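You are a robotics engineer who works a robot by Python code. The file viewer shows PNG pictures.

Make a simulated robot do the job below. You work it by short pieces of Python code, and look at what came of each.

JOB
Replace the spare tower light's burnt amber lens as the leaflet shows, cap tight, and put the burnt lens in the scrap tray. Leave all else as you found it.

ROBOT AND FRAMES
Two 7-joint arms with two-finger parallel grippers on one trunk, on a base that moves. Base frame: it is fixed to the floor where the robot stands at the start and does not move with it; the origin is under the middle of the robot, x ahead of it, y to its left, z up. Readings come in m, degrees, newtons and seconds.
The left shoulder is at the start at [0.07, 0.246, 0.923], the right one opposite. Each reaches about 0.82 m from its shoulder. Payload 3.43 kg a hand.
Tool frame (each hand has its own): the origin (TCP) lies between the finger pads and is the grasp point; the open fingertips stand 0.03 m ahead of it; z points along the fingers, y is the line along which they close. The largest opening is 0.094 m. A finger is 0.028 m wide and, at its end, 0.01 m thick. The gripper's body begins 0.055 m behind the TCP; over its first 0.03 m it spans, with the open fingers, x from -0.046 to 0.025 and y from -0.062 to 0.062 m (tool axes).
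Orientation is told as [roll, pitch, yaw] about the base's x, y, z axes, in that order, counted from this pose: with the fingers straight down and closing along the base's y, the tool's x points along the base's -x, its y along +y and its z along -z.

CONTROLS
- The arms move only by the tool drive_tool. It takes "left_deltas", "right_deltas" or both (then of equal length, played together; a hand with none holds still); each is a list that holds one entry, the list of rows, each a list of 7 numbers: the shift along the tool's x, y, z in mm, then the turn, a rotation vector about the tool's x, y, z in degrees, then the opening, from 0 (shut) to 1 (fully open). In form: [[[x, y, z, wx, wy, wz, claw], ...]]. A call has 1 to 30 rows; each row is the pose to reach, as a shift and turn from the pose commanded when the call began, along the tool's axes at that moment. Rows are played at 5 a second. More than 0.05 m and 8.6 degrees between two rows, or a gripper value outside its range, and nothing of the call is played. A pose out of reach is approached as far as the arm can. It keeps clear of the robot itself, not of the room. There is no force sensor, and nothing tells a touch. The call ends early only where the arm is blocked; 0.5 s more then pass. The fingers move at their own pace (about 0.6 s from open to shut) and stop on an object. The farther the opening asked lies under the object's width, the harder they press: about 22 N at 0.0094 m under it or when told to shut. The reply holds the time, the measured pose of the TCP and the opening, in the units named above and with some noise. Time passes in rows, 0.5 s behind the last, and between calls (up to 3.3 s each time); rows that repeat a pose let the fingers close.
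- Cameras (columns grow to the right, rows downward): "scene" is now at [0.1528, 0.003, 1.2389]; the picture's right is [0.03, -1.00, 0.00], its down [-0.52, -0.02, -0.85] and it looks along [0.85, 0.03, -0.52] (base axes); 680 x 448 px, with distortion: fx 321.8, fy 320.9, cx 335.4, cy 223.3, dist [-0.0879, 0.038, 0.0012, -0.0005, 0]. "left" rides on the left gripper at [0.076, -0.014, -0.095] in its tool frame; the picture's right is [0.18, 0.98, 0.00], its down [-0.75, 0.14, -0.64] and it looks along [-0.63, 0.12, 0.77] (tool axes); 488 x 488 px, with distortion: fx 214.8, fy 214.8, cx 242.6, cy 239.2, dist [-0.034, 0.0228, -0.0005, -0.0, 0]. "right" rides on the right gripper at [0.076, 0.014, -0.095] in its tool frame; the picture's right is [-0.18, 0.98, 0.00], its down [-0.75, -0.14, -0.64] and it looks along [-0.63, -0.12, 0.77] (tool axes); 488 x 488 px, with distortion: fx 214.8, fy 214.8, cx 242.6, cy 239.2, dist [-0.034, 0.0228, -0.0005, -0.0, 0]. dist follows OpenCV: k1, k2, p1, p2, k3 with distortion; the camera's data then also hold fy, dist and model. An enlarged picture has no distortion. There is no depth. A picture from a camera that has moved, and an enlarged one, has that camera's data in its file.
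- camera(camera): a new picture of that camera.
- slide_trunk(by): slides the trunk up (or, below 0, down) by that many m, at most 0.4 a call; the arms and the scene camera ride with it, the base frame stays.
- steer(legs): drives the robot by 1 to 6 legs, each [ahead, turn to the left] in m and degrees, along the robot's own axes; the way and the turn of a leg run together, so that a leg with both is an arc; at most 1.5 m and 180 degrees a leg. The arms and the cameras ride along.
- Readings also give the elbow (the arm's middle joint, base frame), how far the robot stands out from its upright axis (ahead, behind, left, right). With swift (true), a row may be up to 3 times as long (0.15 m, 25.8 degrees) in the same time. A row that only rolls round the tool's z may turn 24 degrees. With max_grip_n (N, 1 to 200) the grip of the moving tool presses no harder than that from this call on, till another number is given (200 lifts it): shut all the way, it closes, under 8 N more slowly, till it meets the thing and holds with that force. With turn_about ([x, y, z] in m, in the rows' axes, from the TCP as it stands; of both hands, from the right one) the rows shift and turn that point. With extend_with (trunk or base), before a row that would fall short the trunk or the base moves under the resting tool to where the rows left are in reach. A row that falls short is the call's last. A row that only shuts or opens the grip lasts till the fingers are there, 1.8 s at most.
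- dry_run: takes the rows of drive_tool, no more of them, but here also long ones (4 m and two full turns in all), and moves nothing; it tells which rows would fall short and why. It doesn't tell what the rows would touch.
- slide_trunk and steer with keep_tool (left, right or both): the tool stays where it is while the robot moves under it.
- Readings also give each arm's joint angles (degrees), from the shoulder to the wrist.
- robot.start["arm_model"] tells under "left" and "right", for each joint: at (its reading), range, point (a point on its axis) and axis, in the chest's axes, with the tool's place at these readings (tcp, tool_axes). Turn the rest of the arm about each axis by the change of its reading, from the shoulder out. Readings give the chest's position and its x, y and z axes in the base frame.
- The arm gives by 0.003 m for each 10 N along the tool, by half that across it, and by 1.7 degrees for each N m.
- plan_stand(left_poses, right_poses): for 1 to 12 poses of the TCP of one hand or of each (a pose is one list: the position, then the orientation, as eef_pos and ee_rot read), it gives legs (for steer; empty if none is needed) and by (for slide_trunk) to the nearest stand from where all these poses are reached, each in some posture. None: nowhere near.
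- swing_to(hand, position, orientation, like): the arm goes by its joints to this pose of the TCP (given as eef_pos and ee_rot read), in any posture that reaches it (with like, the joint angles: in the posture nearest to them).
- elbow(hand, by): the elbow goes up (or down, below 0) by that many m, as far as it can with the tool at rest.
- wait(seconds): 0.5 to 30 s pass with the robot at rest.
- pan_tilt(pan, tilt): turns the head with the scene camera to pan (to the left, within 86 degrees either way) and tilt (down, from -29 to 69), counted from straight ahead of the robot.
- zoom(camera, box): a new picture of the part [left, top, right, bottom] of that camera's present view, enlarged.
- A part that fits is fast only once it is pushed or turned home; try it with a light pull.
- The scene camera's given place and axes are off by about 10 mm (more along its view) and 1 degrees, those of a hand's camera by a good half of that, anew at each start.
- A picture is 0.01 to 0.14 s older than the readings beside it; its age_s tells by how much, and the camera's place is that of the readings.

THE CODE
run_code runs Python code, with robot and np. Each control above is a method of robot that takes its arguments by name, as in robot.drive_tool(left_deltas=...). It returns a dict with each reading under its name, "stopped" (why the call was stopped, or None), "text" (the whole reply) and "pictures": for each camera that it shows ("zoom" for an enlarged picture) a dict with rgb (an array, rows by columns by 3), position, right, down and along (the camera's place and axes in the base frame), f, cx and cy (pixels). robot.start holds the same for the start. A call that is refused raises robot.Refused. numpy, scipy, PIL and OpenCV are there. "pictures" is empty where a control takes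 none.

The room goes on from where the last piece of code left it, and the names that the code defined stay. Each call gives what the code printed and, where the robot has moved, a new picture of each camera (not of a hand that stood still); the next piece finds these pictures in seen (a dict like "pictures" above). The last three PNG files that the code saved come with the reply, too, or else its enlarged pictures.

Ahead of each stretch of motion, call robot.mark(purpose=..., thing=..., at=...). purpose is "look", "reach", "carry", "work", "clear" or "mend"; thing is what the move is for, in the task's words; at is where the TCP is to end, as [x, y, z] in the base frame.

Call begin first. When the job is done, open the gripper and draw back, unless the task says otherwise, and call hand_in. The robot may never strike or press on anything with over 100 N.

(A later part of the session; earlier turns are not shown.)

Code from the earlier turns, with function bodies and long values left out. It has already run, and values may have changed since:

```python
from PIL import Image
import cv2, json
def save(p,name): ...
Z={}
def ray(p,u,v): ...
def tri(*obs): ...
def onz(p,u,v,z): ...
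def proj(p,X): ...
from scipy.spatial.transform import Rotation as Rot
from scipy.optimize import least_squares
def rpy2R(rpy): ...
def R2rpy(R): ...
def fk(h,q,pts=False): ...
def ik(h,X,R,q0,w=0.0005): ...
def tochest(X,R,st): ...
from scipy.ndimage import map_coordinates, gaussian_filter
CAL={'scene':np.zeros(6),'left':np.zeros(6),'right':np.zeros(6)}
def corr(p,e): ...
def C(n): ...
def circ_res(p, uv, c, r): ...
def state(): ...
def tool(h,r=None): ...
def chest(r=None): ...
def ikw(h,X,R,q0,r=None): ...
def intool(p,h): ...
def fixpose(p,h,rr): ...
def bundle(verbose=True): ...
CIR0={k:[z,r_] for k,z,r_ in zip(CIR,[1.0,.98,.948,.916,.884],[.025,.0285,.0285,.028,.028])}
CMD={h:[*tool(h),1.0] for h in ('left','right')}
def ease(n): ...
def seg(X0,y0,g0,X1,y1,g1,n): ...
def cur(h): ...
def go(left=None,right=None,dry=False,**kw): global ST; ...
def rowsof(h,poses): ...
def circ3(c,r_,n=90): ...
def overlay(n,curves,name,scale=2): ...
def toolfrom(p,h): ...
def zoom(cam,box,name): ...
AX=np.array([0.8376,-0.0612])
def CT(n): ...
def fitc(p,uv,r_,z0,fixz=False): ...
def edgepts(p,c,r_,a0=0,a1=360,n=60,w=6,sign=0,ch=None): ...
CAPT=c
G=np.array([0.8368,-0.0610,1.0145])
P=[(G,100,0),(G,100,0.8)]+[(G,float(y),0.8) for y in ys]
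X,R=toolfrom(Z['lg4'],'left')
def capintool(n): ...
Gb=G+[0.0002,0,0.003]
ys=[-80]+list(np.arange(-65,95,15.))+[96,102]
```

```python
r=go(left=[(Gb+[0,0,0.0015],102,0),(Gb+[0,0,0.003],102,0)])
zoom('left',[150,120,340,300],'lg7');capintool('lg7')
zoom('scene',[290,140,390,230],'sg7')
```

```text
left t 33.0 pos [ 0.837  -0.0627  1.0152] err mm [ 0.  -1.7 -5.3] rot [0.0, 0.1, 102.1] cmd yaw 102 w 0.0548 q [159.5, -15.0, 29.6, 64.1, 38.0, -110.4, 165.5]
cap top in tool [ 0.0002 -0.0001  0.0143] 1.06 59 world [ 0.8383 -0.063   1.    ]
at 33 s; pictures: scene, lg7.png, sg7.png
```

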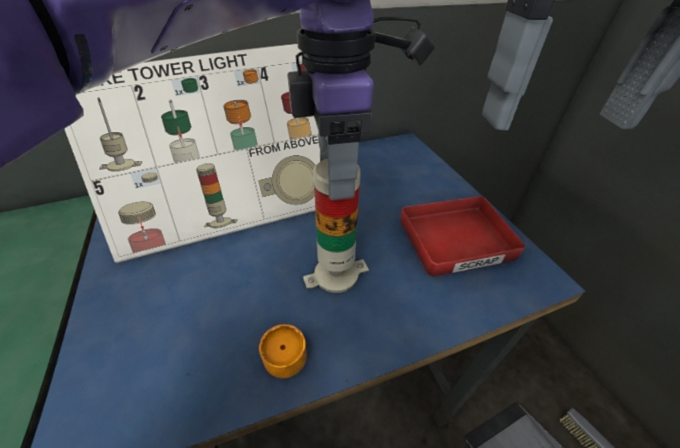

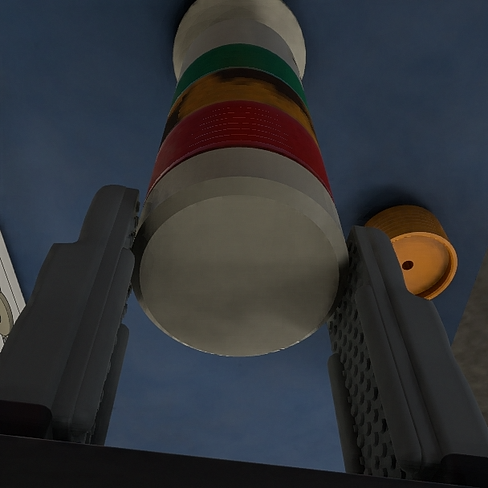

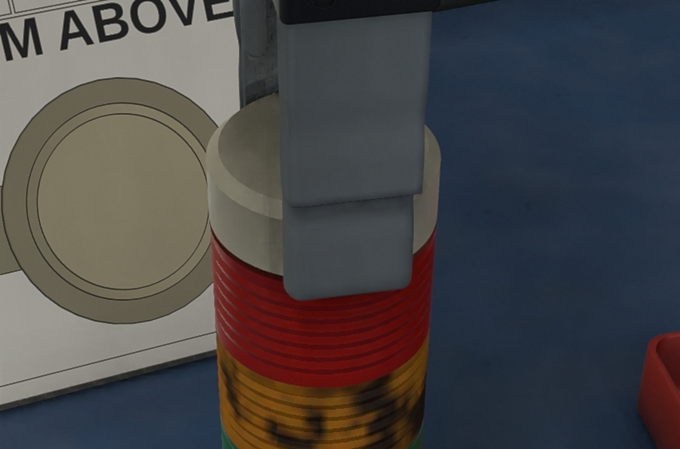

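```python
def rewind(Gp,y_from,y_to,op=0.8):
    sgn=np.sign(y_to-y_from);d=abs(y_to-y_from)
    n=int(np.ceil((d-22)/23.5));ys=[y_from+sgn*12]+list(y_from+sgn*(12+(d-22)*np.arange(1,n+1)/n))+[y_to]
    return [(Gp,y_from,0),(Gp,y_from,op)]+[(Gp,float(y),op) for y in ys]+[(Gp,y_to,op),(Gp,y_to,op),(Gp,y_to,0)]
def turn(Gp,y_from,y_to,step=16):
    sgn=np.sign(y_to-y_from);d=abs(y_to-y_from)
    n=int(np.ceil((d-14)/step));ys=[y_from+sgn*7]+list(y_from+sgn*(7+(d-14)*np.arange(1,n+1)/n))+[y_to]
    return [(Gp,float(y),0) for y in ys]
G=np.array([0.8370,-0.0612,1.0155])
r=go(left=rewind(G,102,-288))
Gb=G+[0,0,0.0035]
r=go(left=turn(Gb,-288,-90))
zoom('left',[150,120,340,300],'lg8');capintool('lg8')
zoom('scene',[290,140,390,230],'sg8')
```

```text
left t 38.9 pos [ 0.8374 -0.0626  1.0148] err mm [ 0.4 -1.4 -0.7] rot [0.1, -0.2, 71.9] cmd yaw -288 w 0.055 q [115.5, 4.2, 104.9, 64.1, -6.9, -154.5, -160.5]
left t 42.2 pos [ 0.8353 -0.064   1.0159] err mm [-1.7 -2.8 -3.1] rot [0.2, -0.2, -90.1] cmd yaw -90.0 w 0.055 q [150.8, -4.3, 48.5, 64.0, 18.2, -112.8, -13.5]
cap top in tool [-0.      0.      0.0147] 0.88 55 world [ 0.8366 -0.0624  1.0015]
at 42 s; pictures: scene, left, lg8.png, sg8.png
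```

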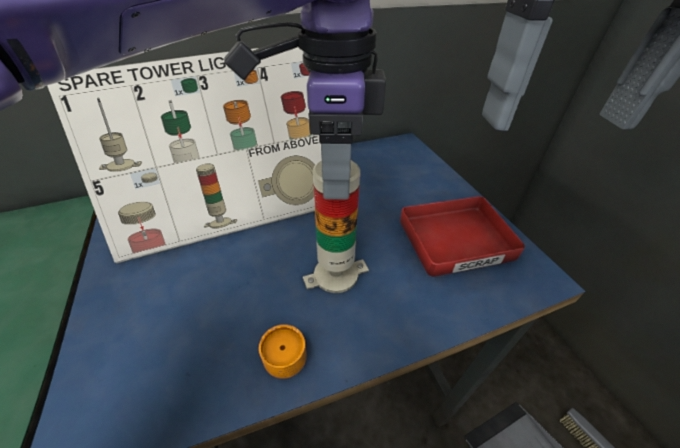

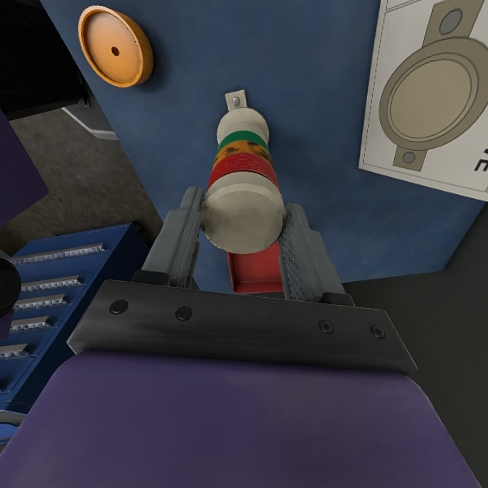

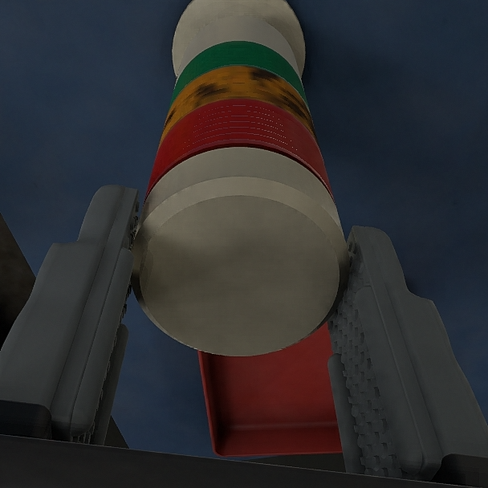

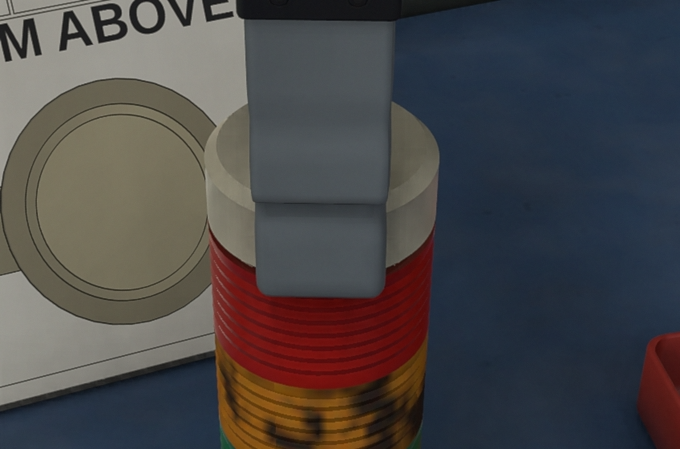

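```python
Gb=Gb+[0,0,0.001]
r=go(left=turn(Gb,-90,102))
zoom('left',[150,120,340,300],'lg9');capintool('lg9')
zoom('scene',[290,140,390,230],'sg9')
```

```text
left t 45.6 pos [ 0.8368 -0.0635  1.016 ] err mm [-0.2 -2.3 -4. ] rot [0.1, 0.1, 102.0] cmd yaw 102.0 w 0.055 q [159.1, -14.4, 30.6, 63.9, 37.0, -110.7, 166.2]
cap top in tool [ 0.0002 -0.      0.0144] 0.84 56 world [ 0.8371 -0.0621  1.0018]
at 46 s; pictures: scene, left, lg9.png, sg9.png
```

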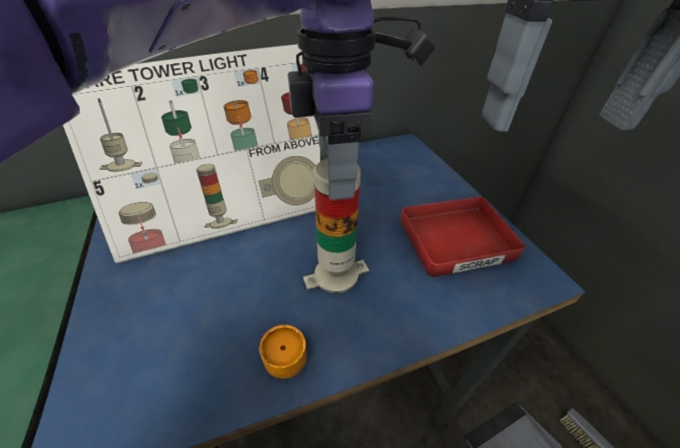

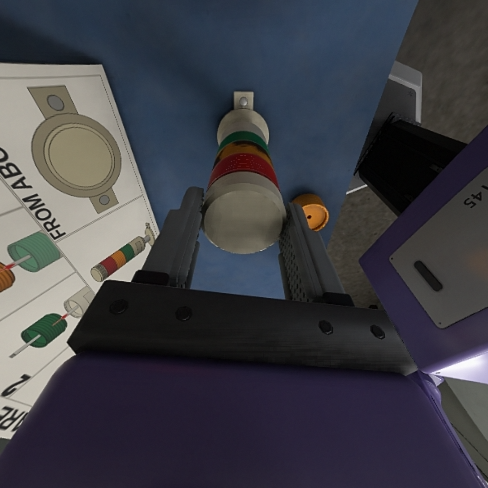

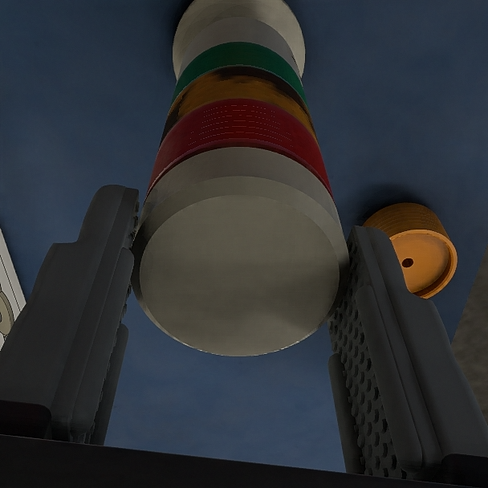

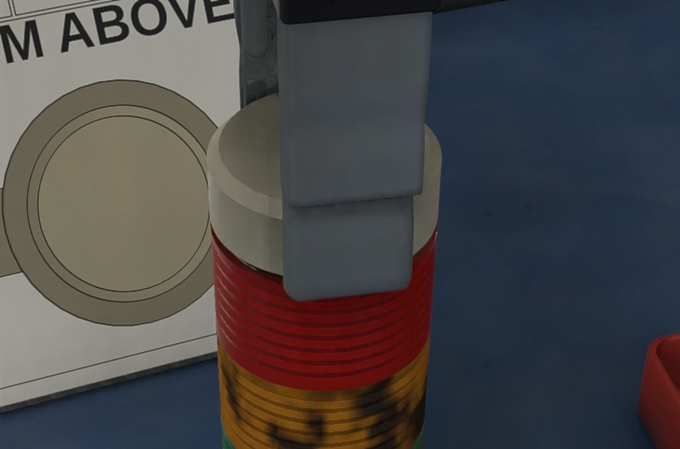

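```python
G=np.array([0.8370,-0.0617,1.0165])
r=go(left=rewind(G,102,-288))
Gb=G+[0,0,0.004]
r=go(left=turn(Gb,-288,-90))
print('half: z',tool('left')[0][2])
zoom('left',[150,120,340,300],'lg10');capintool('lg10')
zoom('scene',[290,140,390,230],'sg10')
```

```text
left t 51.3 pos [ 0.837  -0.064   1.0163] err mm [ 0.  -2.3 -0.2] rot [-0.1, -0.1, 71.8] cmd yaw -288 w 0.055 q [116.1, 4.2, 104.3, 63.8, -7.2, -153.6, -161.6]
left t 54.7 pos [ 0.8377 -0.0631  1.0172] err mm [ 0.7 -1.4 -3.3] rot [-0.2, 0.0, -90.1] cmd yaw -90.0 w 0.055 q [151.2, -5.1, 47.2, 63.5, 19.8, -113.3, -14.1]
half: z 1.0172
cap top in tool [-0.0004 -0.      0.015 ] 0.89 56 world [ 0.8366 -0.0633  1.0022]
at 55 s; pictures: scene, left, lg10.png, sg10.png
```

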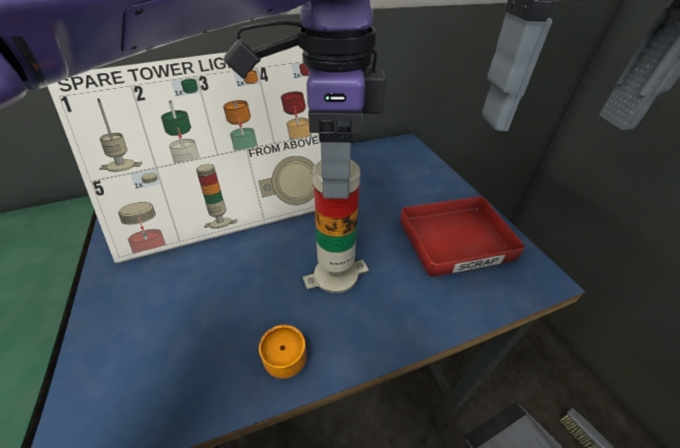

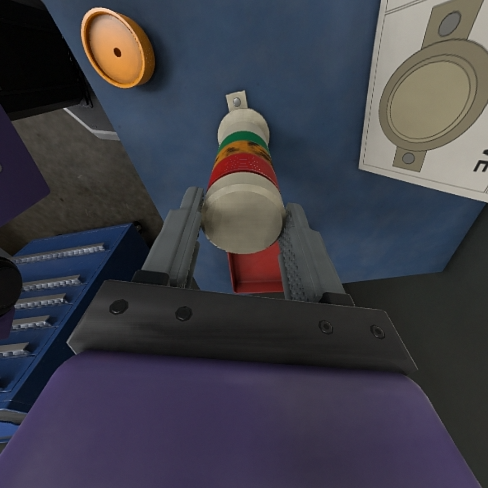

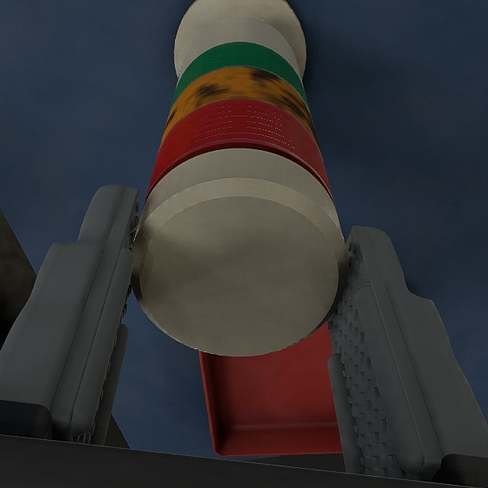

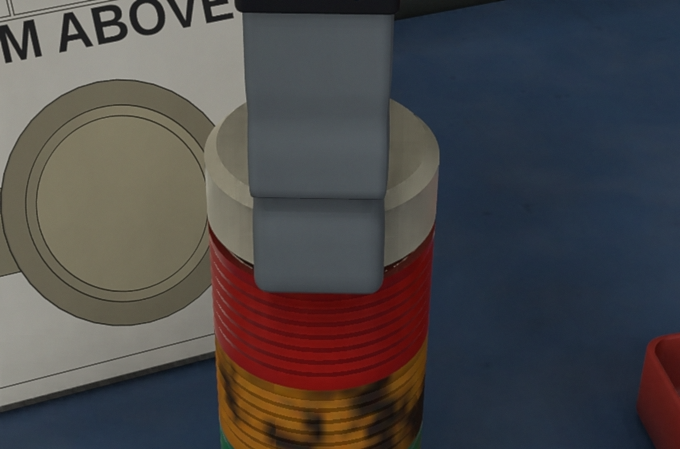

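```python
Gb=Gb+[0,0,0.001]
r=go(left=turn(Gb,-90,102))
zoom('left',[150,120,340,300],'lg11');capintool('lg11')
zoom('scene',[290,140,390,230],'sg11')
```

```text
left t 58.0 pos [ 0.8359 -0.0621  1.0209] err mm [-1.1 -0.4 -0.6] rot [0.0, 0.0, 102.0] cmd yaw 102.0 w 0.055 q [159.3, -14.9, 29.9, 63.2, 38.3, -111.7, 166.2]
cap top in tool [-0.0001 -0.0001  0.0145] 1.02 57 world [ 0.8367 -0.0608  1.0063]
at 58 s; pictures: scene, left, lg11.png, sg11.png
```

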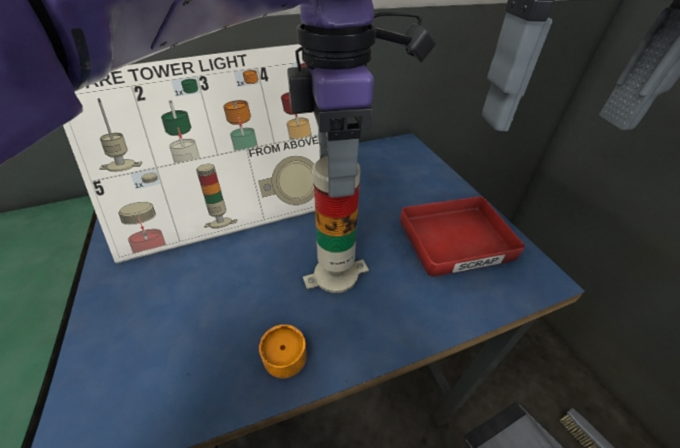

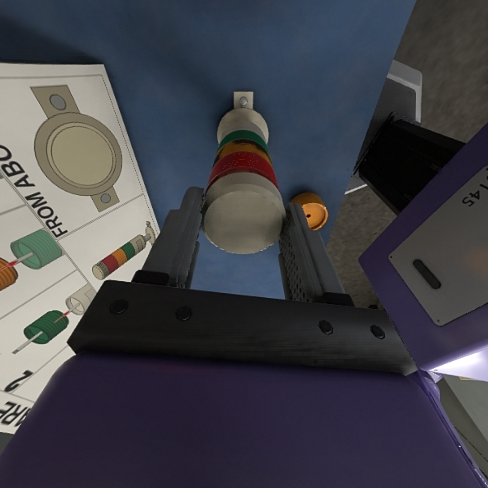

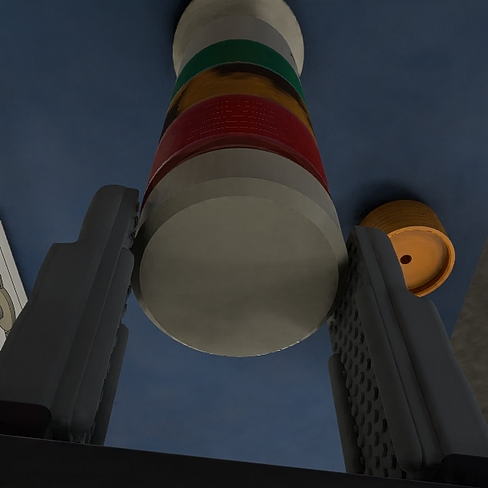

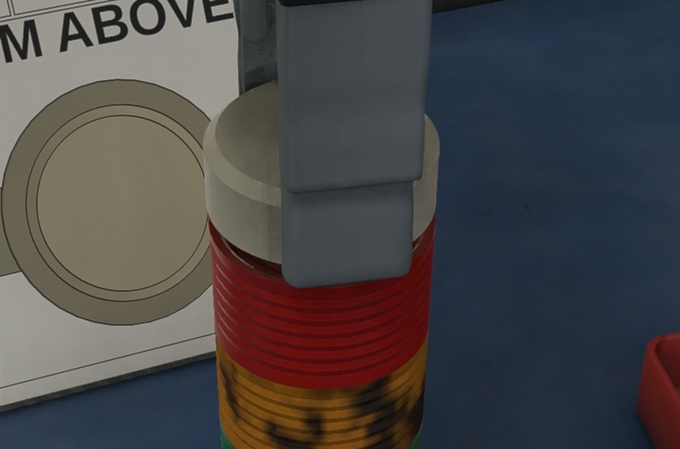

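```python
def sm(t): t=np.clip(t,0,1);return t*t*(3-2*t)
CAPOFF=CMD['left'][0].copy()
XL,yl,_=cur('left');XR,yr,_=cur('right')
PARK=np.array([0.77,0.20,1.09])
PL=[];PR=[]
n=16
for k in range(1,n+1):
    a=sm(k/5);b=sm((k-2.5)/9)
    PL.append((np.r_[XL[:2]+(PARK[:2]-XL[:2])*b,XL[2]+(PARK[2]-XL[2])*a],yl+(85-yl)*b,0))
    c=sm((k-6)/10);d=np.clip((k-5)/11,0,1)
    PR.append((np.r_[XR[:2]+(np.array([0.837,-0.062])-XR[:2])*c,XR[2]+(1.04-XR[2])*sm((k-7)/9)],yr+(88-yr)*d,1-0.1*d))
go(left=PL,right=PR,dry=True)
for a,b in zip(PL,PR): print(a[0].round(3),round(a[1]),b[0].round(3),round(b[1]),np.linalg.norm(a[0][:2]-b[0][:2]).round(3))
```

```text
every row is in reach
[ 0.837 -0.062  1.029] 102 [ 0.757 -0.239  1.132] 5 0.194
[ 0.837 -0.062  1.046] 102 [ 0.757 -0.239  1.132] 5 0.194
[ 0.836 -0.059  1.066] 102 [ 0.757 -0.239  1.132] 5 0.196
[ 0.832 -0.042  1.083] 101 [ 0.757 -0.239  1.132] 5 0.21
[ 0.824 -0.012  1.09 ] 99 [ 0.757 -0.239  1.132] 5 0.236
[0.814 0.026 1.09 ] 96 [ 0.757 -0.239  1.132] 13 0.271
[0.804 0.069 1.09 ] 94 [ 0.76  -0.234  1.132] 20 0.306
[0.793 0.112 1.09 ] 91 [ 0.766 -0.221  1.129] 28 0.334
[0.783 0.151 1.09 ] 88 [ 0.775 -0.201  1.121] 35 0.352
[0.775 0.181 1.09 ] 86 [ 0.785 -0.177  1.108] 43 0.357
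[0.771 0.198 1.09 ] 85 [ 0.797 -0.15   1.094] 50 0.349
[0.77 0.2  1.09] 85 [ 0.809 -0.124  1.078] 58 0.327
[0.77 0.2  1.09] 85 [ 0.82  -0.1    1.064] 65 0.304
[0.77 0.2  1.09] 85 [ 0.829 -0.08   1.052] 73 0.286
[0.77 0.2  1.09] 85 [ 0.835 -0.067  1.043] 80 0.275
[0.77 0.2  1.09] 85 [ 0.837 -0.062  1.04 ] 88 0.27
at 58 s; pictures: scene
```

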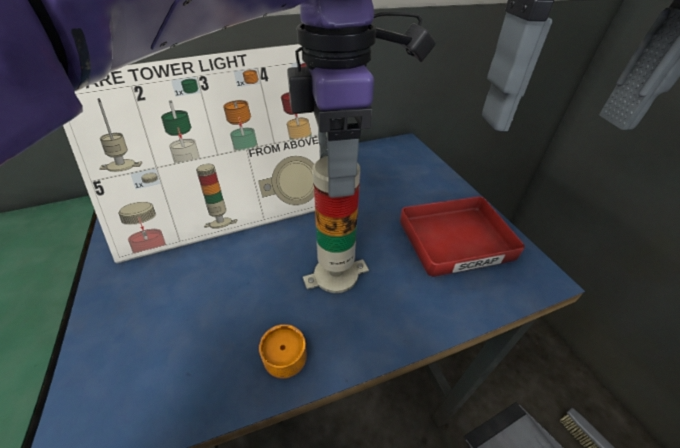

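```python
robot.mark(purpose='carry',thing='cap (held aside), other hand to the red lens',at=PARK.tolist())
r=go(left=PL,right=PR)
zoom('right',[180,110,310,260],'rt2')
print(toolfrom(Z['rt2'],'right')[0])
zoom('scene',[290,140,390,230],'sr')
```

```text
left t 62.0 pos [0.7706 0.1986 1.0915] err mm [ 0.6 -1.4  1.5] rot [0.1, 0.2, 84.9] cmd yaw 85.0 w 0.0 q [169.9, 29.5, 35.7, 83.1, 17.4, -131.3, 154.9]
right t 62.0 pos [ 0.838  -0.0616  1.0412] err mm [1.  0.4 1.2] rot [-0.3, -0.1, 88.3] cmd yaw 88.0 w 0.0849 q [127.6, 12.8, 89.8, 67.7, -1.9, -142.9, 33.9]
[ 0.83629712 -0.05981134  1.04010764]
at 62 s; pictures: scene, right, left, rt2.png, sr.png
```

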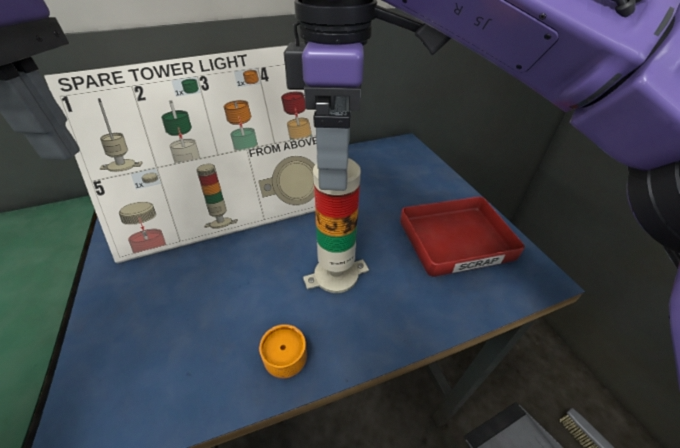

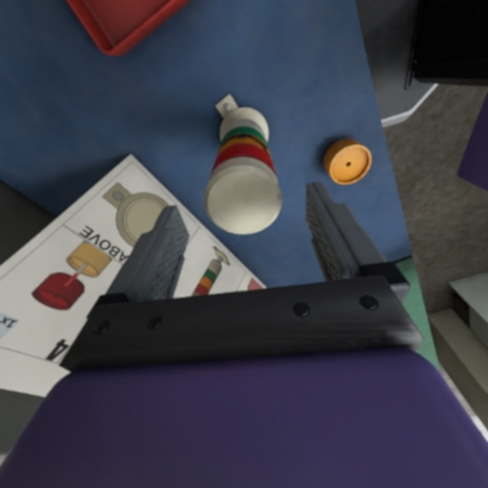

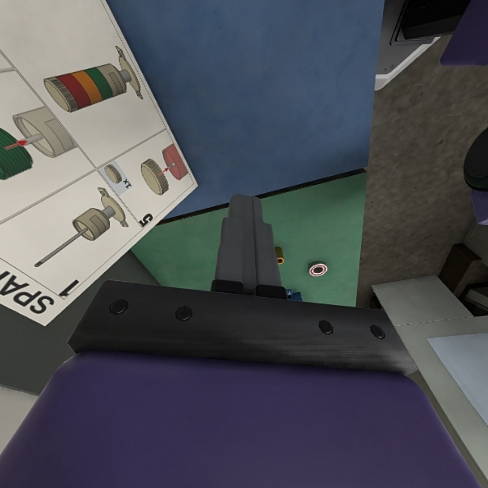

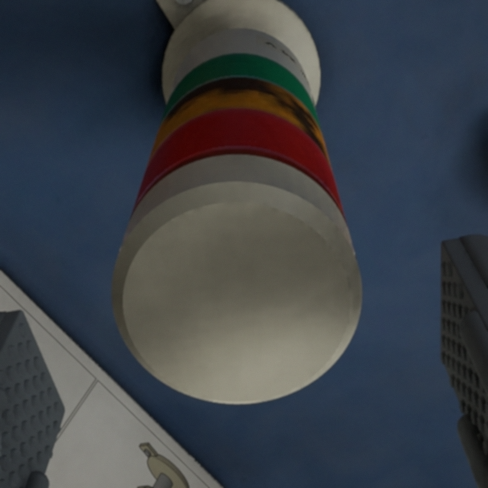

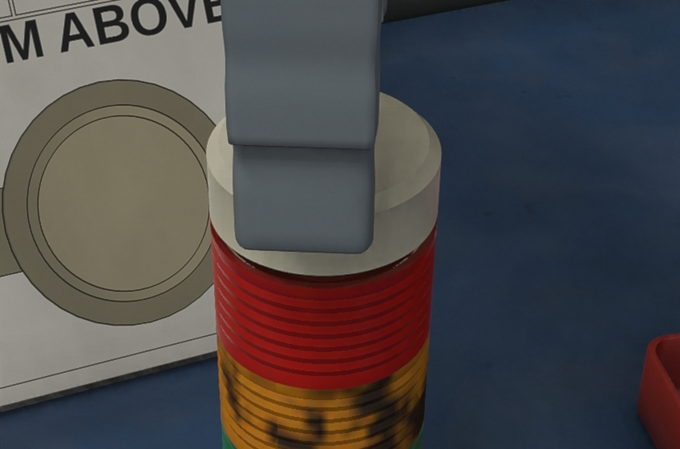

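```python
zoom('scene',[300,165,375,215],'sr2')
def fitring(n,z,r_,a0=0,a1=360,w=6,c0=None,fixz=False,ch=None,p=None):
    p=p or C(n);c=np.r_[AX if c0 is None else c0,z]
    for ww in (w,3):
        uv=edgepts(p,c,r_,a0,a1,w=ww,ch=ch);c,e=fitc(p,uv,r_,z,fixz)
    return c.round(4),round(e,2),len(uv)
p=C('rt2')
uv=[(238,202),(160,228),(123,300),(160,378),(238,403),(320,371),(352,295),(315,226)]
print(fitc(p,uv,0.0249,1.003))
overlay('rt2',[circ3([*AX,CIR0[k][0]+(0.004 if k=='capflat' else 0)],CIR0[k][1]) for k in CIR0],'ov.png')
a=[np.asarray(Z[k]['rgb'])[60:400,170:480] for k in ('sg','sg9','sg10','sg11','sr')]
Image.fromarray(np.hstack(a).astype(np.uint8)).save('cmp.png')
```

```text
(array([ 0.8358646 , -0.06133474,  1.00435916]), np.float64(0.8570066668680797))
at 62 s; pictures: sr2.png, ov.png, cmp.png
```

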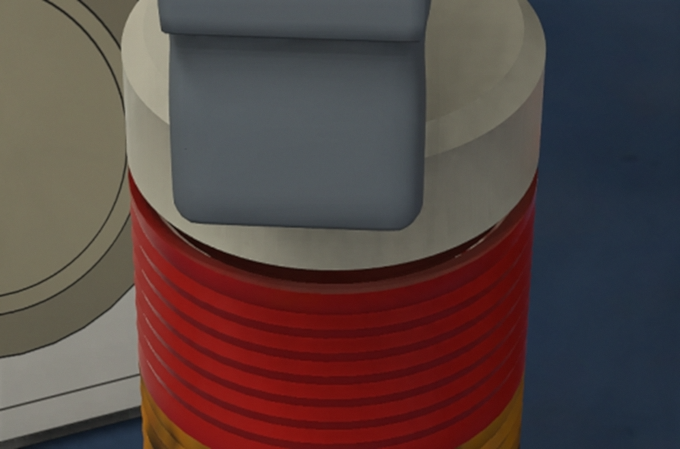

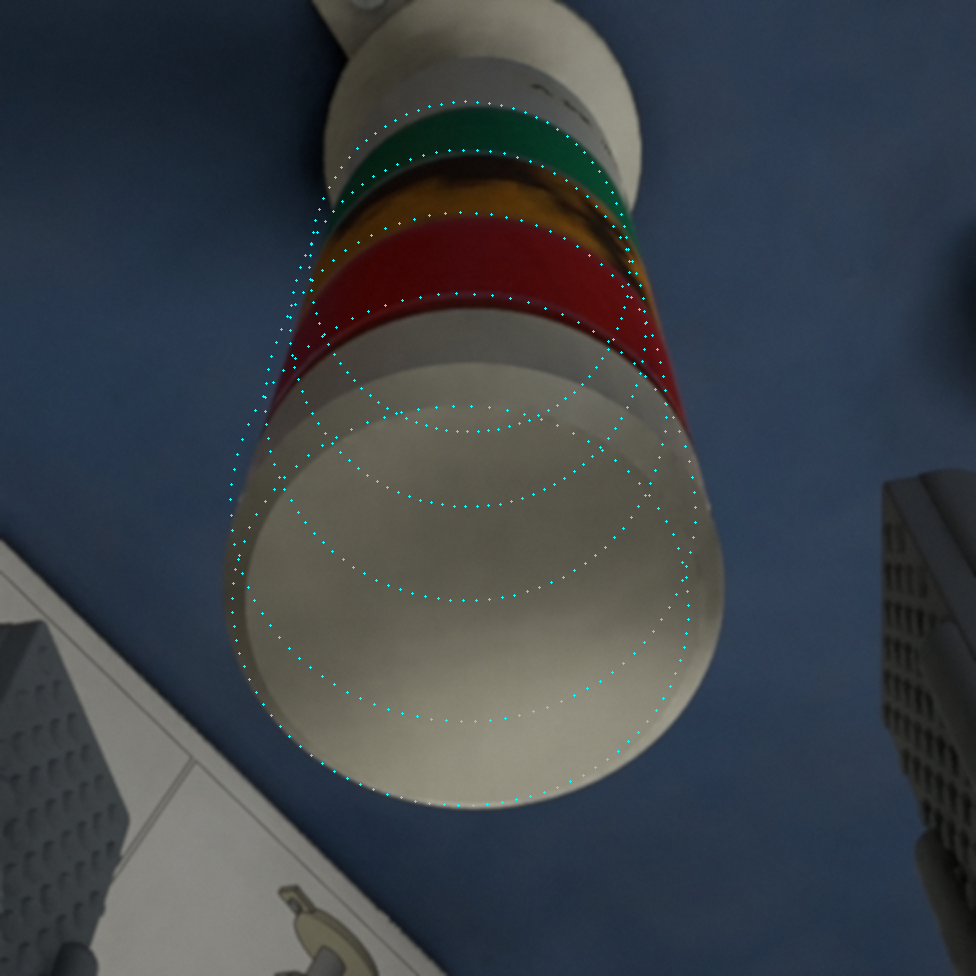

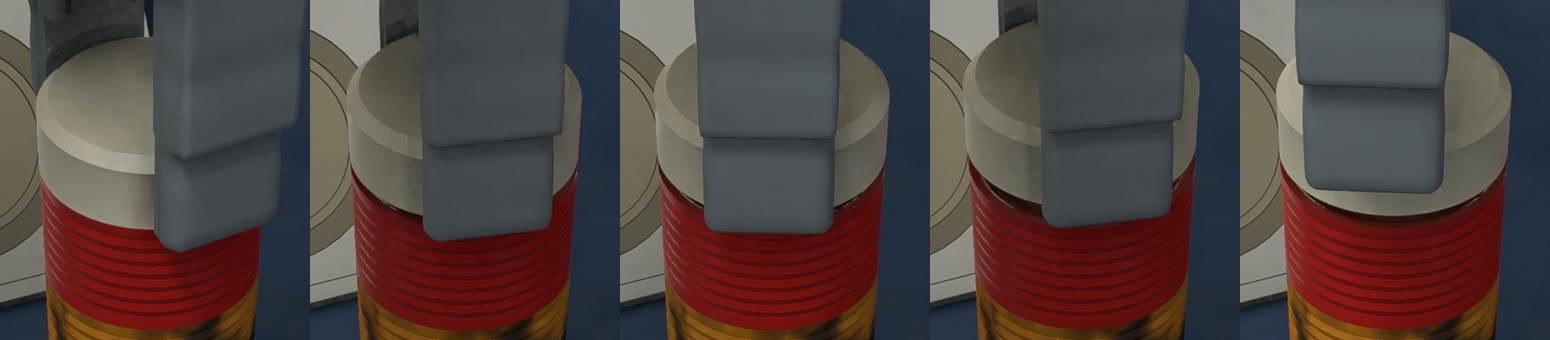

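```python
p=C('rt2');Xp,Rp=toolfrom(Z['rt2'],'right');print('tool',Xp,R2rpy(Rp))
print('cap',fitring('rt2',1.004,0.0249,c0=[0.8359,-0.0613],w=4))
print('cap fix z',fitring('rt2',1.0035,0.0249,c0=[0.8359,-0.0613],w=4,fixz=True))
for k,ch in (('redbot',[0,1,0]),('ambbot',[-1,1,0]),('grnbot',[1,0,1])):
    print(k,fitring('rt2',CIR0[k][0],CIR0[k][1],a0=215,a1=325,c0=[0.8359,-0.0613],w=5,fixz=True))
ps=C('sr2');X,R=tool('right')
yo=0.0849/2+0.01
print('finger edges pred',proj(ps,[X+R@np.array([x,yo,0.026]) for x in (-.014,.014)]).round(0))
print('cap edges pred',proj(ps,[[0.837,-0.0615+dy,0.995] for dy in (.0285,-.0285)]).round(0),'px/mm',ps['f']/400)
```

```text
tool [ 0.83629712 -0.05981134  1.04010764] [-1.71943893e-01 -4.91266010e-02  8.81777394e+01]
cap (array([ 0.8359, -0.0616,  1.0051]), np.float64(0.98), 48)
cap fix z (array([ 0.8362, -0.061 ,  1.0035]), np.float64(1.1), 45)
redbot (array([ 0.836 , -0.0604,  0.9487]), np.float64(0.47), 55)
ambbot (array([ 0.8358, -0.0601,  0.9167]), np.float64(0.34), 60)
grnbot (array([ 0.8359, -0.06  ,  0.8853]), np.float64(0.27), 60)
finger edges pred [[192. 182.]
 [436. 191.]]
cap edges pred [[122.  74.]
 [552.  81.]] px/mm 7.170750000000001
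at 62 s; pictures: none, as the robot has not moved
```

```python
robot.mark(purpose='mend',thing='cap',at=[0.8367,-0.0632,1.0155])
G=np.array([0.8367,-0.0632,1.0155])
X0,y0,g0=cur('right')
r=go(right=seg(X0,y0,g0,G,88,0.78,3)+[(G,88,0.78),(G,88,0)])
zoom('right',[150,120,340,300],'rg1');capintool('rg1')
r=go(right=seg(G,88,0,G+[0,0,0.005],128,0,5))
zoom('right',[150,120,340,300],'rg2');capintool('rg2')
zoom('scene',[290,140,390,230],'sr3')
```

```text
right t 64.1 pos [ 0.837  -0.0654  1.0172] err mm [ 0.3 -2.2  1.7] rot [-0.1, 0.1, 88.1] cmd yaw 88 w 0.055 q [125.0, 15.3, 90.5, 72.8, -6.5, -138.9, 32.9]
cap top in tool [-0.0016 -0.0002  0.0134] 1.01 54 world [ 0.8361 -0.062   1.0036]
right t 65.7 pos [ 0.8367 -0.0637  1.0213] err mm [ 0.  -0.5  0.8] rot [0.1, -0.2, 128.2] cmd yaw 128.0 w 0.0548 q [122.2, 14.8, 95.0, 72.0, -5.7, -144.2, -2.1]
cap top in tool [-0.0006 -0.0002  0.015 ] 0.99 57 world [ 0.8353 -0.0634  1.0061]
at 66 s; pictures: scene, right, rg1.png, rg2.png, sr3.png
```

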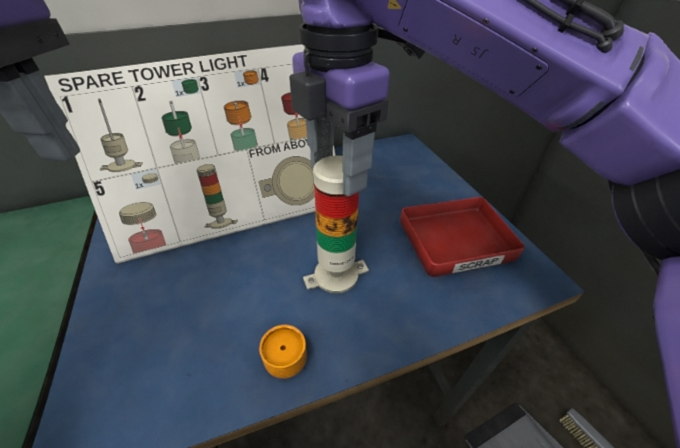

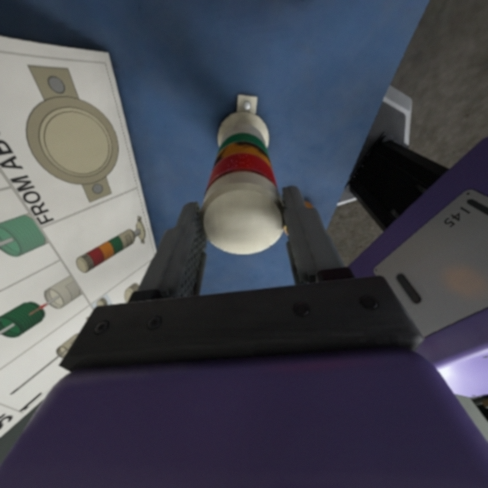

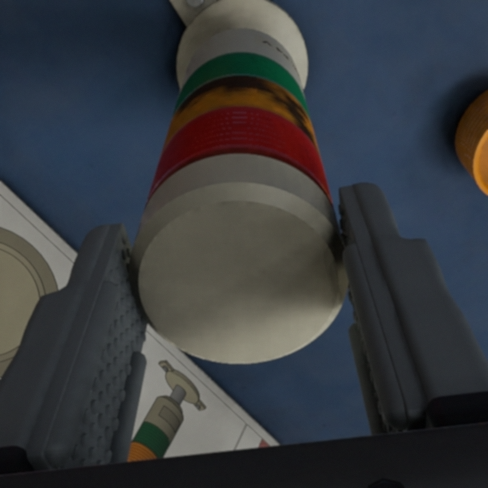

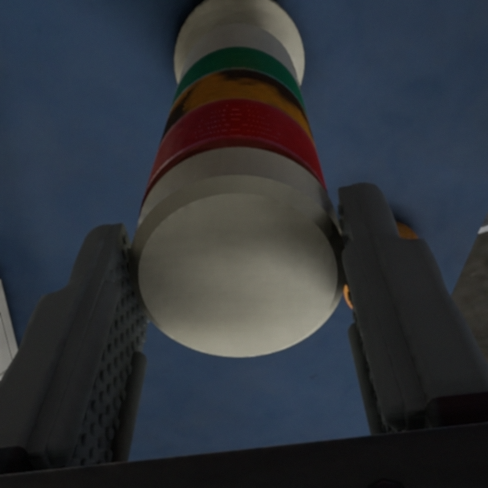

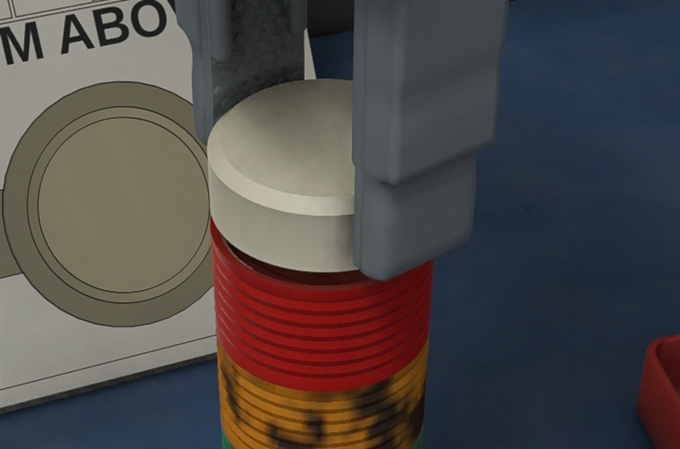

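```python
def ring3(c,Rm,dz,r_,a):
    a=np.atleast_1d(a);return c+(Rm@np.stack([r_*np.cos(a),r_*np.sin(a),np.full(len(a),dz)])).T
def snap(p,c,Rm,dz,r_,a0,a1,n,w,ch=None,thr=0.25):
    im=p.get('_sm')
    if im is None: im=p['_sm']=gaussian_filter(np.asarray(p['rgb']).astype(float),(1,1,0))
    out=[]
    for a in np.radians(np.linspace(a0,a1,n)):
        P=proj(p,np.r_[ring3(c,Rm,dz,r_,[a,a+.01]),ring3(c,Rm,dz,r_*1.02,a)])
        t=P[1]-P[0];nn=np.array([t[1],-t[0]]);nn/=np.linalg.norm(nn)
        if nn@(P[2]-P[0])<0: nn=-nn
        s_=np.arange(-w,w+.01,.25);Q=P[0]+s_[:,None]*nn
        if Q.min()<1 or Q[:,0].max()>im.shape[1]-2 or Q[:,1].max()>im.shape[0]-2: continue
        v=np.stack([map_coordinates(im[...,k],[Q[:,1],Q[:,0]],order=1) for k in range(3)],1)
        g=np.gradient(v,axis=0);g=np.linalg.norm(g,axis=1) if ch is None else g@np.array(ch,float)
        g=gaussian_filter(g,2);i=np.argmax(g)
        if 0<i<len(g)-1 and g[i]>thr: out.append((a,*Q[i]))
    return np.array(out).reshape(-1,3)
def fit5(p,c0,rings,ws=(6,4,3),tilt=True,rv0=(0,0)):
    x=np.r_[c0,rv0].astype(float)
    def un(x): return x[:3],Rot.from_rotvec([x[3],x[4],0]).as_matrix()
    for w in ws:
        E=[snap(p,*un(x),rg[0],rg[1],rg[2],rg[3],rg[4],w,*rg[5:]) for rg in rings]
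        def f(x):
            c,Rm=un(x);res=[]
            for rg,e in zip(rings,E):
                if not len(e): continue
                a=e[:,0].copy()
                for it in range(2):
                    P0=proj(p,ring3(c,Rm,rg[0],rg[1],a));t=(proj(p,ring3(c,Rm,rg[0],rg[1],a+1e-3))-P0)/1e-3
                    d=e[:,1:]-P0;a+=np.clip((d*t).sum(1)/(t*t).sum(1),-.2,.2)
                res.append((d[:,0]*t[:,1]-d[:,1]*t[:,0])/np.linalg.norm(t,axis=1))
            res.append((x[3:]-np.array(rv0))*(1 if tilt else 1e5));return np.concatenate(res)
        s=least_squares(f,x,x_scale=[.001]*3+[.01]*2,loss='soft_l1',f_scale=.5);x=s.x
    return x,np.median(np.abs(s.fun)),[len(e) for e in E]
def draw(p,x,rings,name,scale=2):
    im=cv2.resize(np.asarray(p['rgb']).astype(np.uint8),None,fx=scale,fy=scale,interpolation=cv2.INTER_CUBIC)
    Rm=Rot.from_rotvec([x[3],x[4],0]).as_matrix()
    for rg in rings:
        for u,v in proj(p,ring3(x[:3],Rm,rg[0],rg[1],np.radians(np.linspace(rg[2],rg[3],rg[4])))): cv2.circle(im,(int(round((u+.5)*scale-.5)),int(round((v+.5)*scale-.5))),1,(0,255,255),-1)
    Image.fromarray(im).save(name)
CAPR=[(0,0.0249,0,360,70),(0.0188,0.0285,-50,50,25)]
for n in ['lg','lg4','lg9','lg10','lg11','rg1','rg2']:
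    x,e,k=fit5(CT(n),[-0.0005,0,0.0143],CAPR);print(n,(x[:3]*1000).round(1),np.degrees(x[3:]).round(1),round(e,2),k)
draw(CT('rg2'),x,CAPR,'ov.png')
```

```text
lg [-0.2  0.  14.9] [ 0. -1.] 0.5 [63, 25]
lg4 [-0.7  0.1 15.5] [-0.2 -1.2] 0.31 [63, 25]
lg9 [-0.4  0.1 15.3] [ 0.2 -1.4] 0.41 [67, 25]
lg10 [-1.1  0.2 16. ] [ 0.4 -1.1] 0.27 [66, 25]
lg11 [-1.   0.1 15.8] [-0.1 -1.5] 0.36 [66, 25]
rg1 [-2.4 -0.5 14.5] [-0.3 -1.6] 0.27 [62, 24]
rg2 [-1.4 -0.4 16.2] [-0.1 -1.6] 0.29 [63, 25]
at 66 s; pictures: ov.png
```

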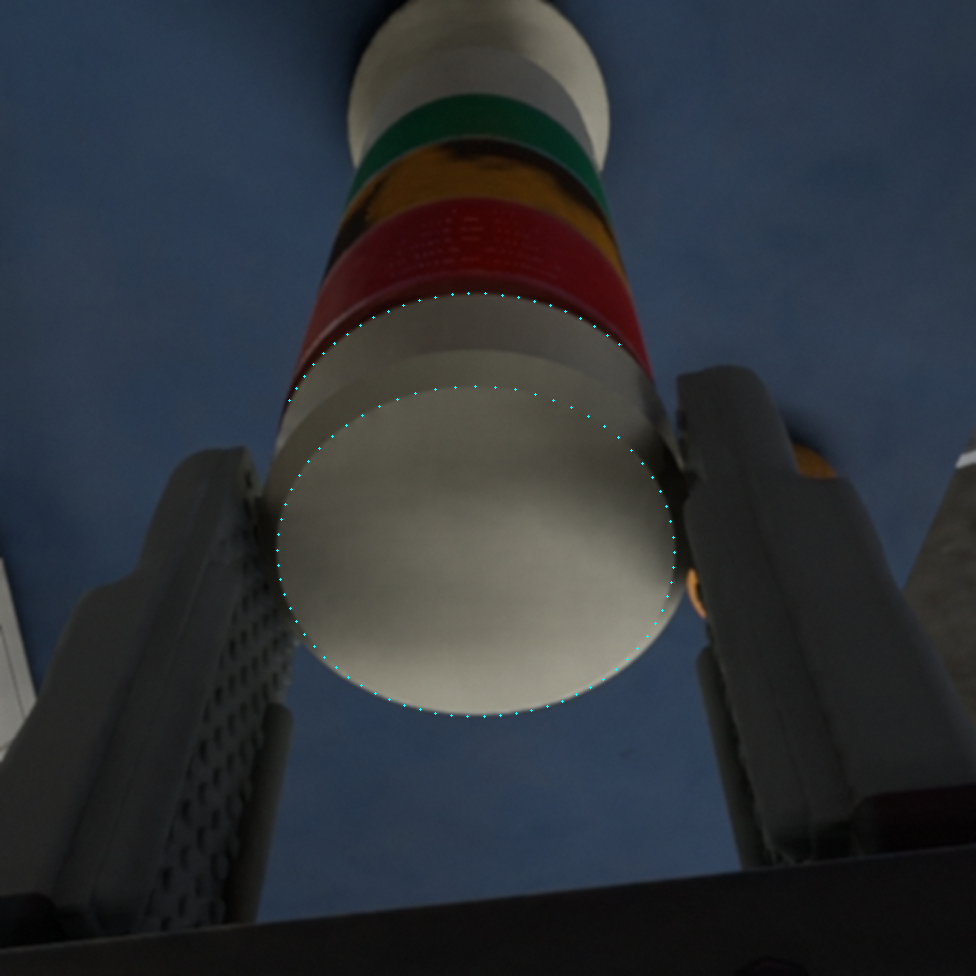

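```python
X0,y0,g0=cur('right')
r=go(right=seg(X0,y0,0,X0+[0,0.0007,0.004],y0+32,0,4))
zoom('right',[150,120,340,300],'rg3');capintool('rg3')
x,e,k=fit5(CT('rg3'),[-0.0005,0,0.0155],CAPR);print((x[:3]*1000).round(1),np.degrees(x[3:]).round(1),round(e,2),k)
zoom('scene',[290,140,390,230],'sr4')
```

```text
right t 67.0 pos [ 0.8375 -0.063   1.0255] err mm [ 0.8 -0.5  1. ] rot [0.2, -0.2, 160.1] cmd yaw 160.0 w 0.0548 q [124.3, 14.2, 92.5, 70.6, -4.5, -142.9, -36.1]
cap top in tool [-0.0007 -0.0002  0.015 ] 0.98 58 world [ 0.8359 -0.0634  1.0098]
[-1.4 -0.4 16.3] [-0.  -1.7] 0.33 [65, 25]
at 67 s; pictures: scene, right, rg3.png, sr4.png
```

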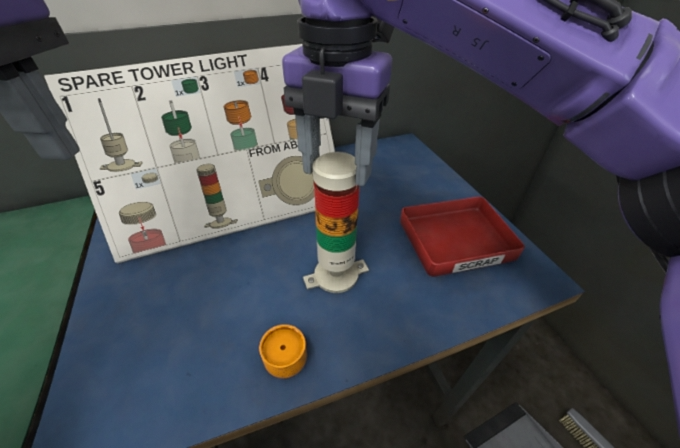

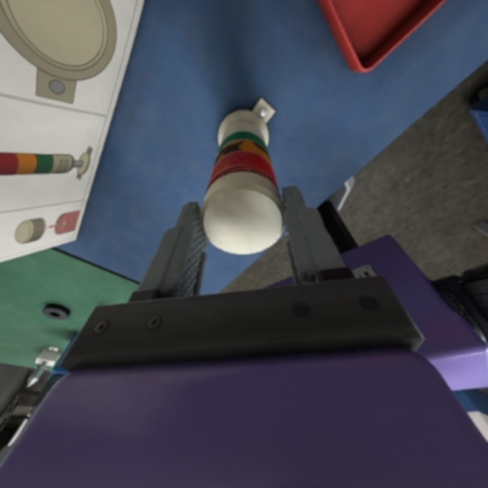

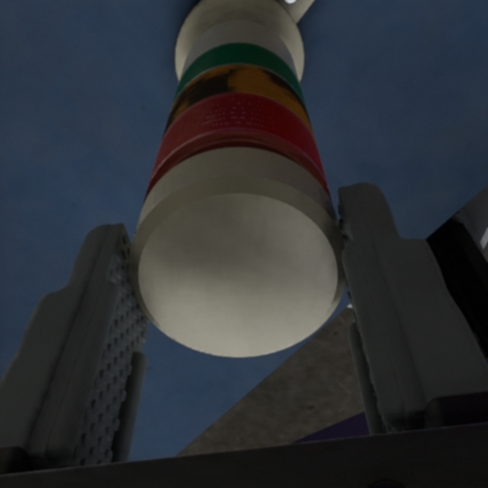

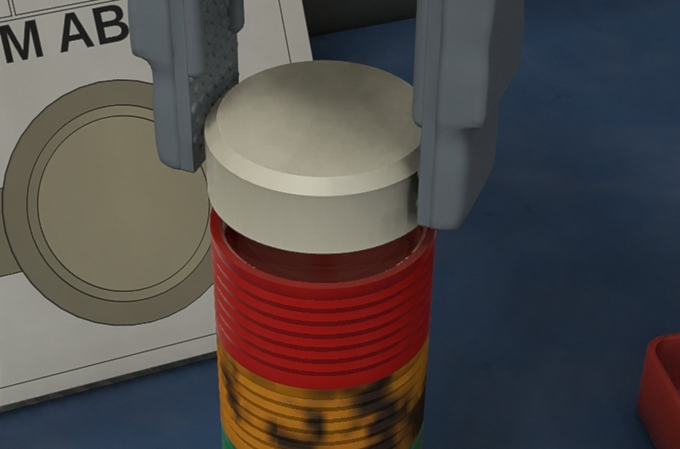

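```python
X0,y0,g0=cur('right')
P=[(X0+[0,0,dz],y0+dy,0) for dz,dy in ((0.0015,6),(0.0035,12),(0.006,16),(0.010,18),(0.016,18),(0.022,18))]
r=go(right=P)
zoom('right',[150,120,340,300],'rg4');capintool('rg4')
zoom('scene',[290,135,390,225],'sr5')
```

```text
right t 68.8 pos [ 0.8381 -0.0637  1.0482] err mm [ 1.4 -1.2  1.7] rot [0.1, -0.2, 177.7] cmd yaw 178.0 w 0.0548 q [128.7, 11.9, 88.7, 65.5, 0.7, -144.5, -55.7]
cap top in tool [-0.0006 -0.0002  0.0149] 1.04 58 world [ 0.837  -0.0621  1.0331]
at 69 s; pictures: scene, right, rg4.png, sr5.png
```

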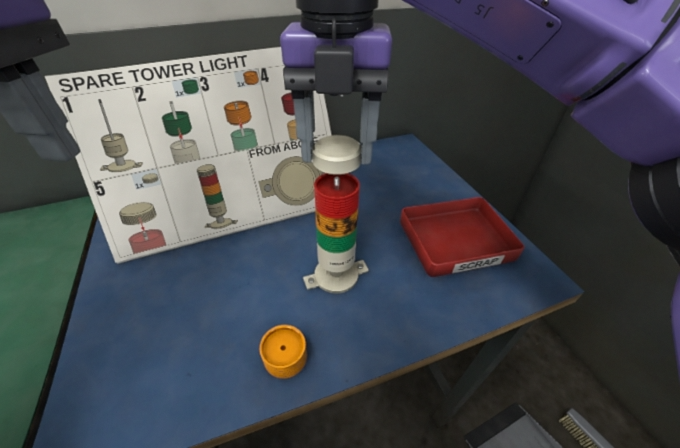

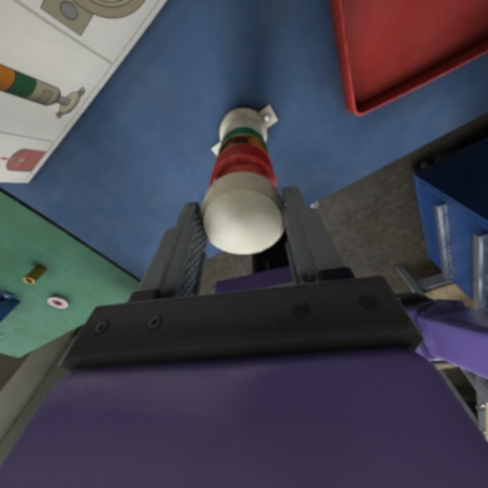

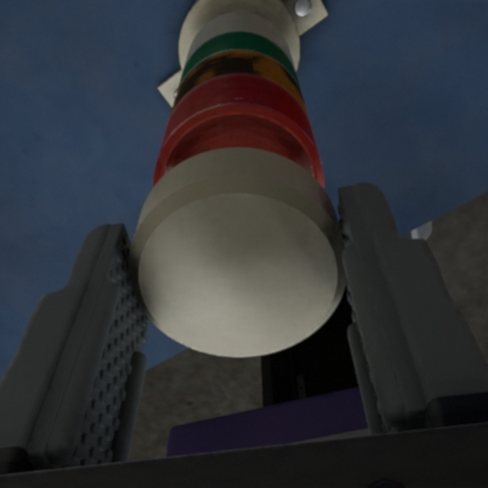

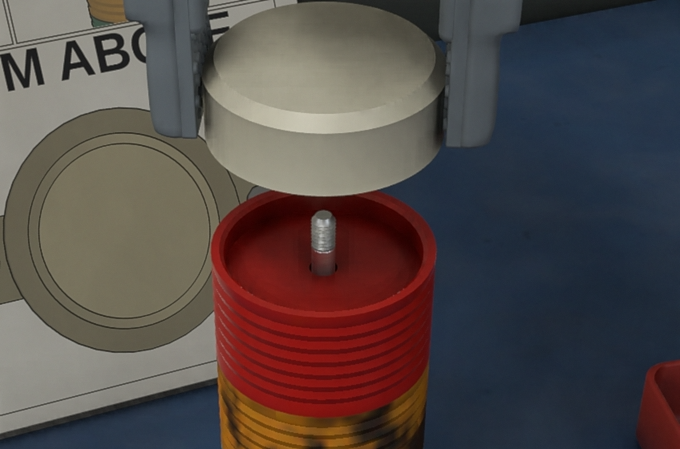

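```python
ps=C('sr5')
AX=np.array([0.8370,-0.0618])
for z in (0.9757,0.9807,0.990,0.993,0.996): print(z,proj(ps,[*AX,z]).round(0))
zoom('scene',[390,185,540,290],'tray2');zoom('scene',[295,245,380,305],'foot')
p=C('tray2')
Sc=corr(seen['scene'],CAL['scene']);Rc_=corr(seen['right'],CAL['right'])
print('tray FL top',tri((Sc,428,266),(Rc_,354,114)))
for n,uv in dict(FL=(428,266),FR=(524,247),BR=(481,197),BL=(401,209)).items(): print(n,onz(Sc,*uv,0.829).round(3))
for uv in [(583,292),(400,368),(300,411)]: print('edge',onz(Sc,*uv,0.80).round(3))
overlay('foot',[circ3([*AX,0.80],0.0355),circ3([*AX,0.806],0.0355)],'ov.png',scale=1)
```

```text
0.9757 [[326. 263.]]
0.9807 [[326. 246.]]
0.99 [[327. 215.]]
0.993 [[327. 205.]]
0.996 [[327. 194.]]
tray FL top (array([ 0.8352, -0.2045,  0.8323]), [0.0032, 0.0032])
FL [ 0.837 -0.202  0.829]
FR [ 0.881 -0.372  0.829]
BR [ 1.013 -0.339  0.829]
BL [ 0.971 -0.177  0.829]
edge [ 0.812 -0.453  0.8  ]
edge [ 0.69  -0.147  0.8  ]
edge [ 0.636 -0.024  0.8  ]
at 69 s; pictures: tray2.png, foot.png, ov.png
```

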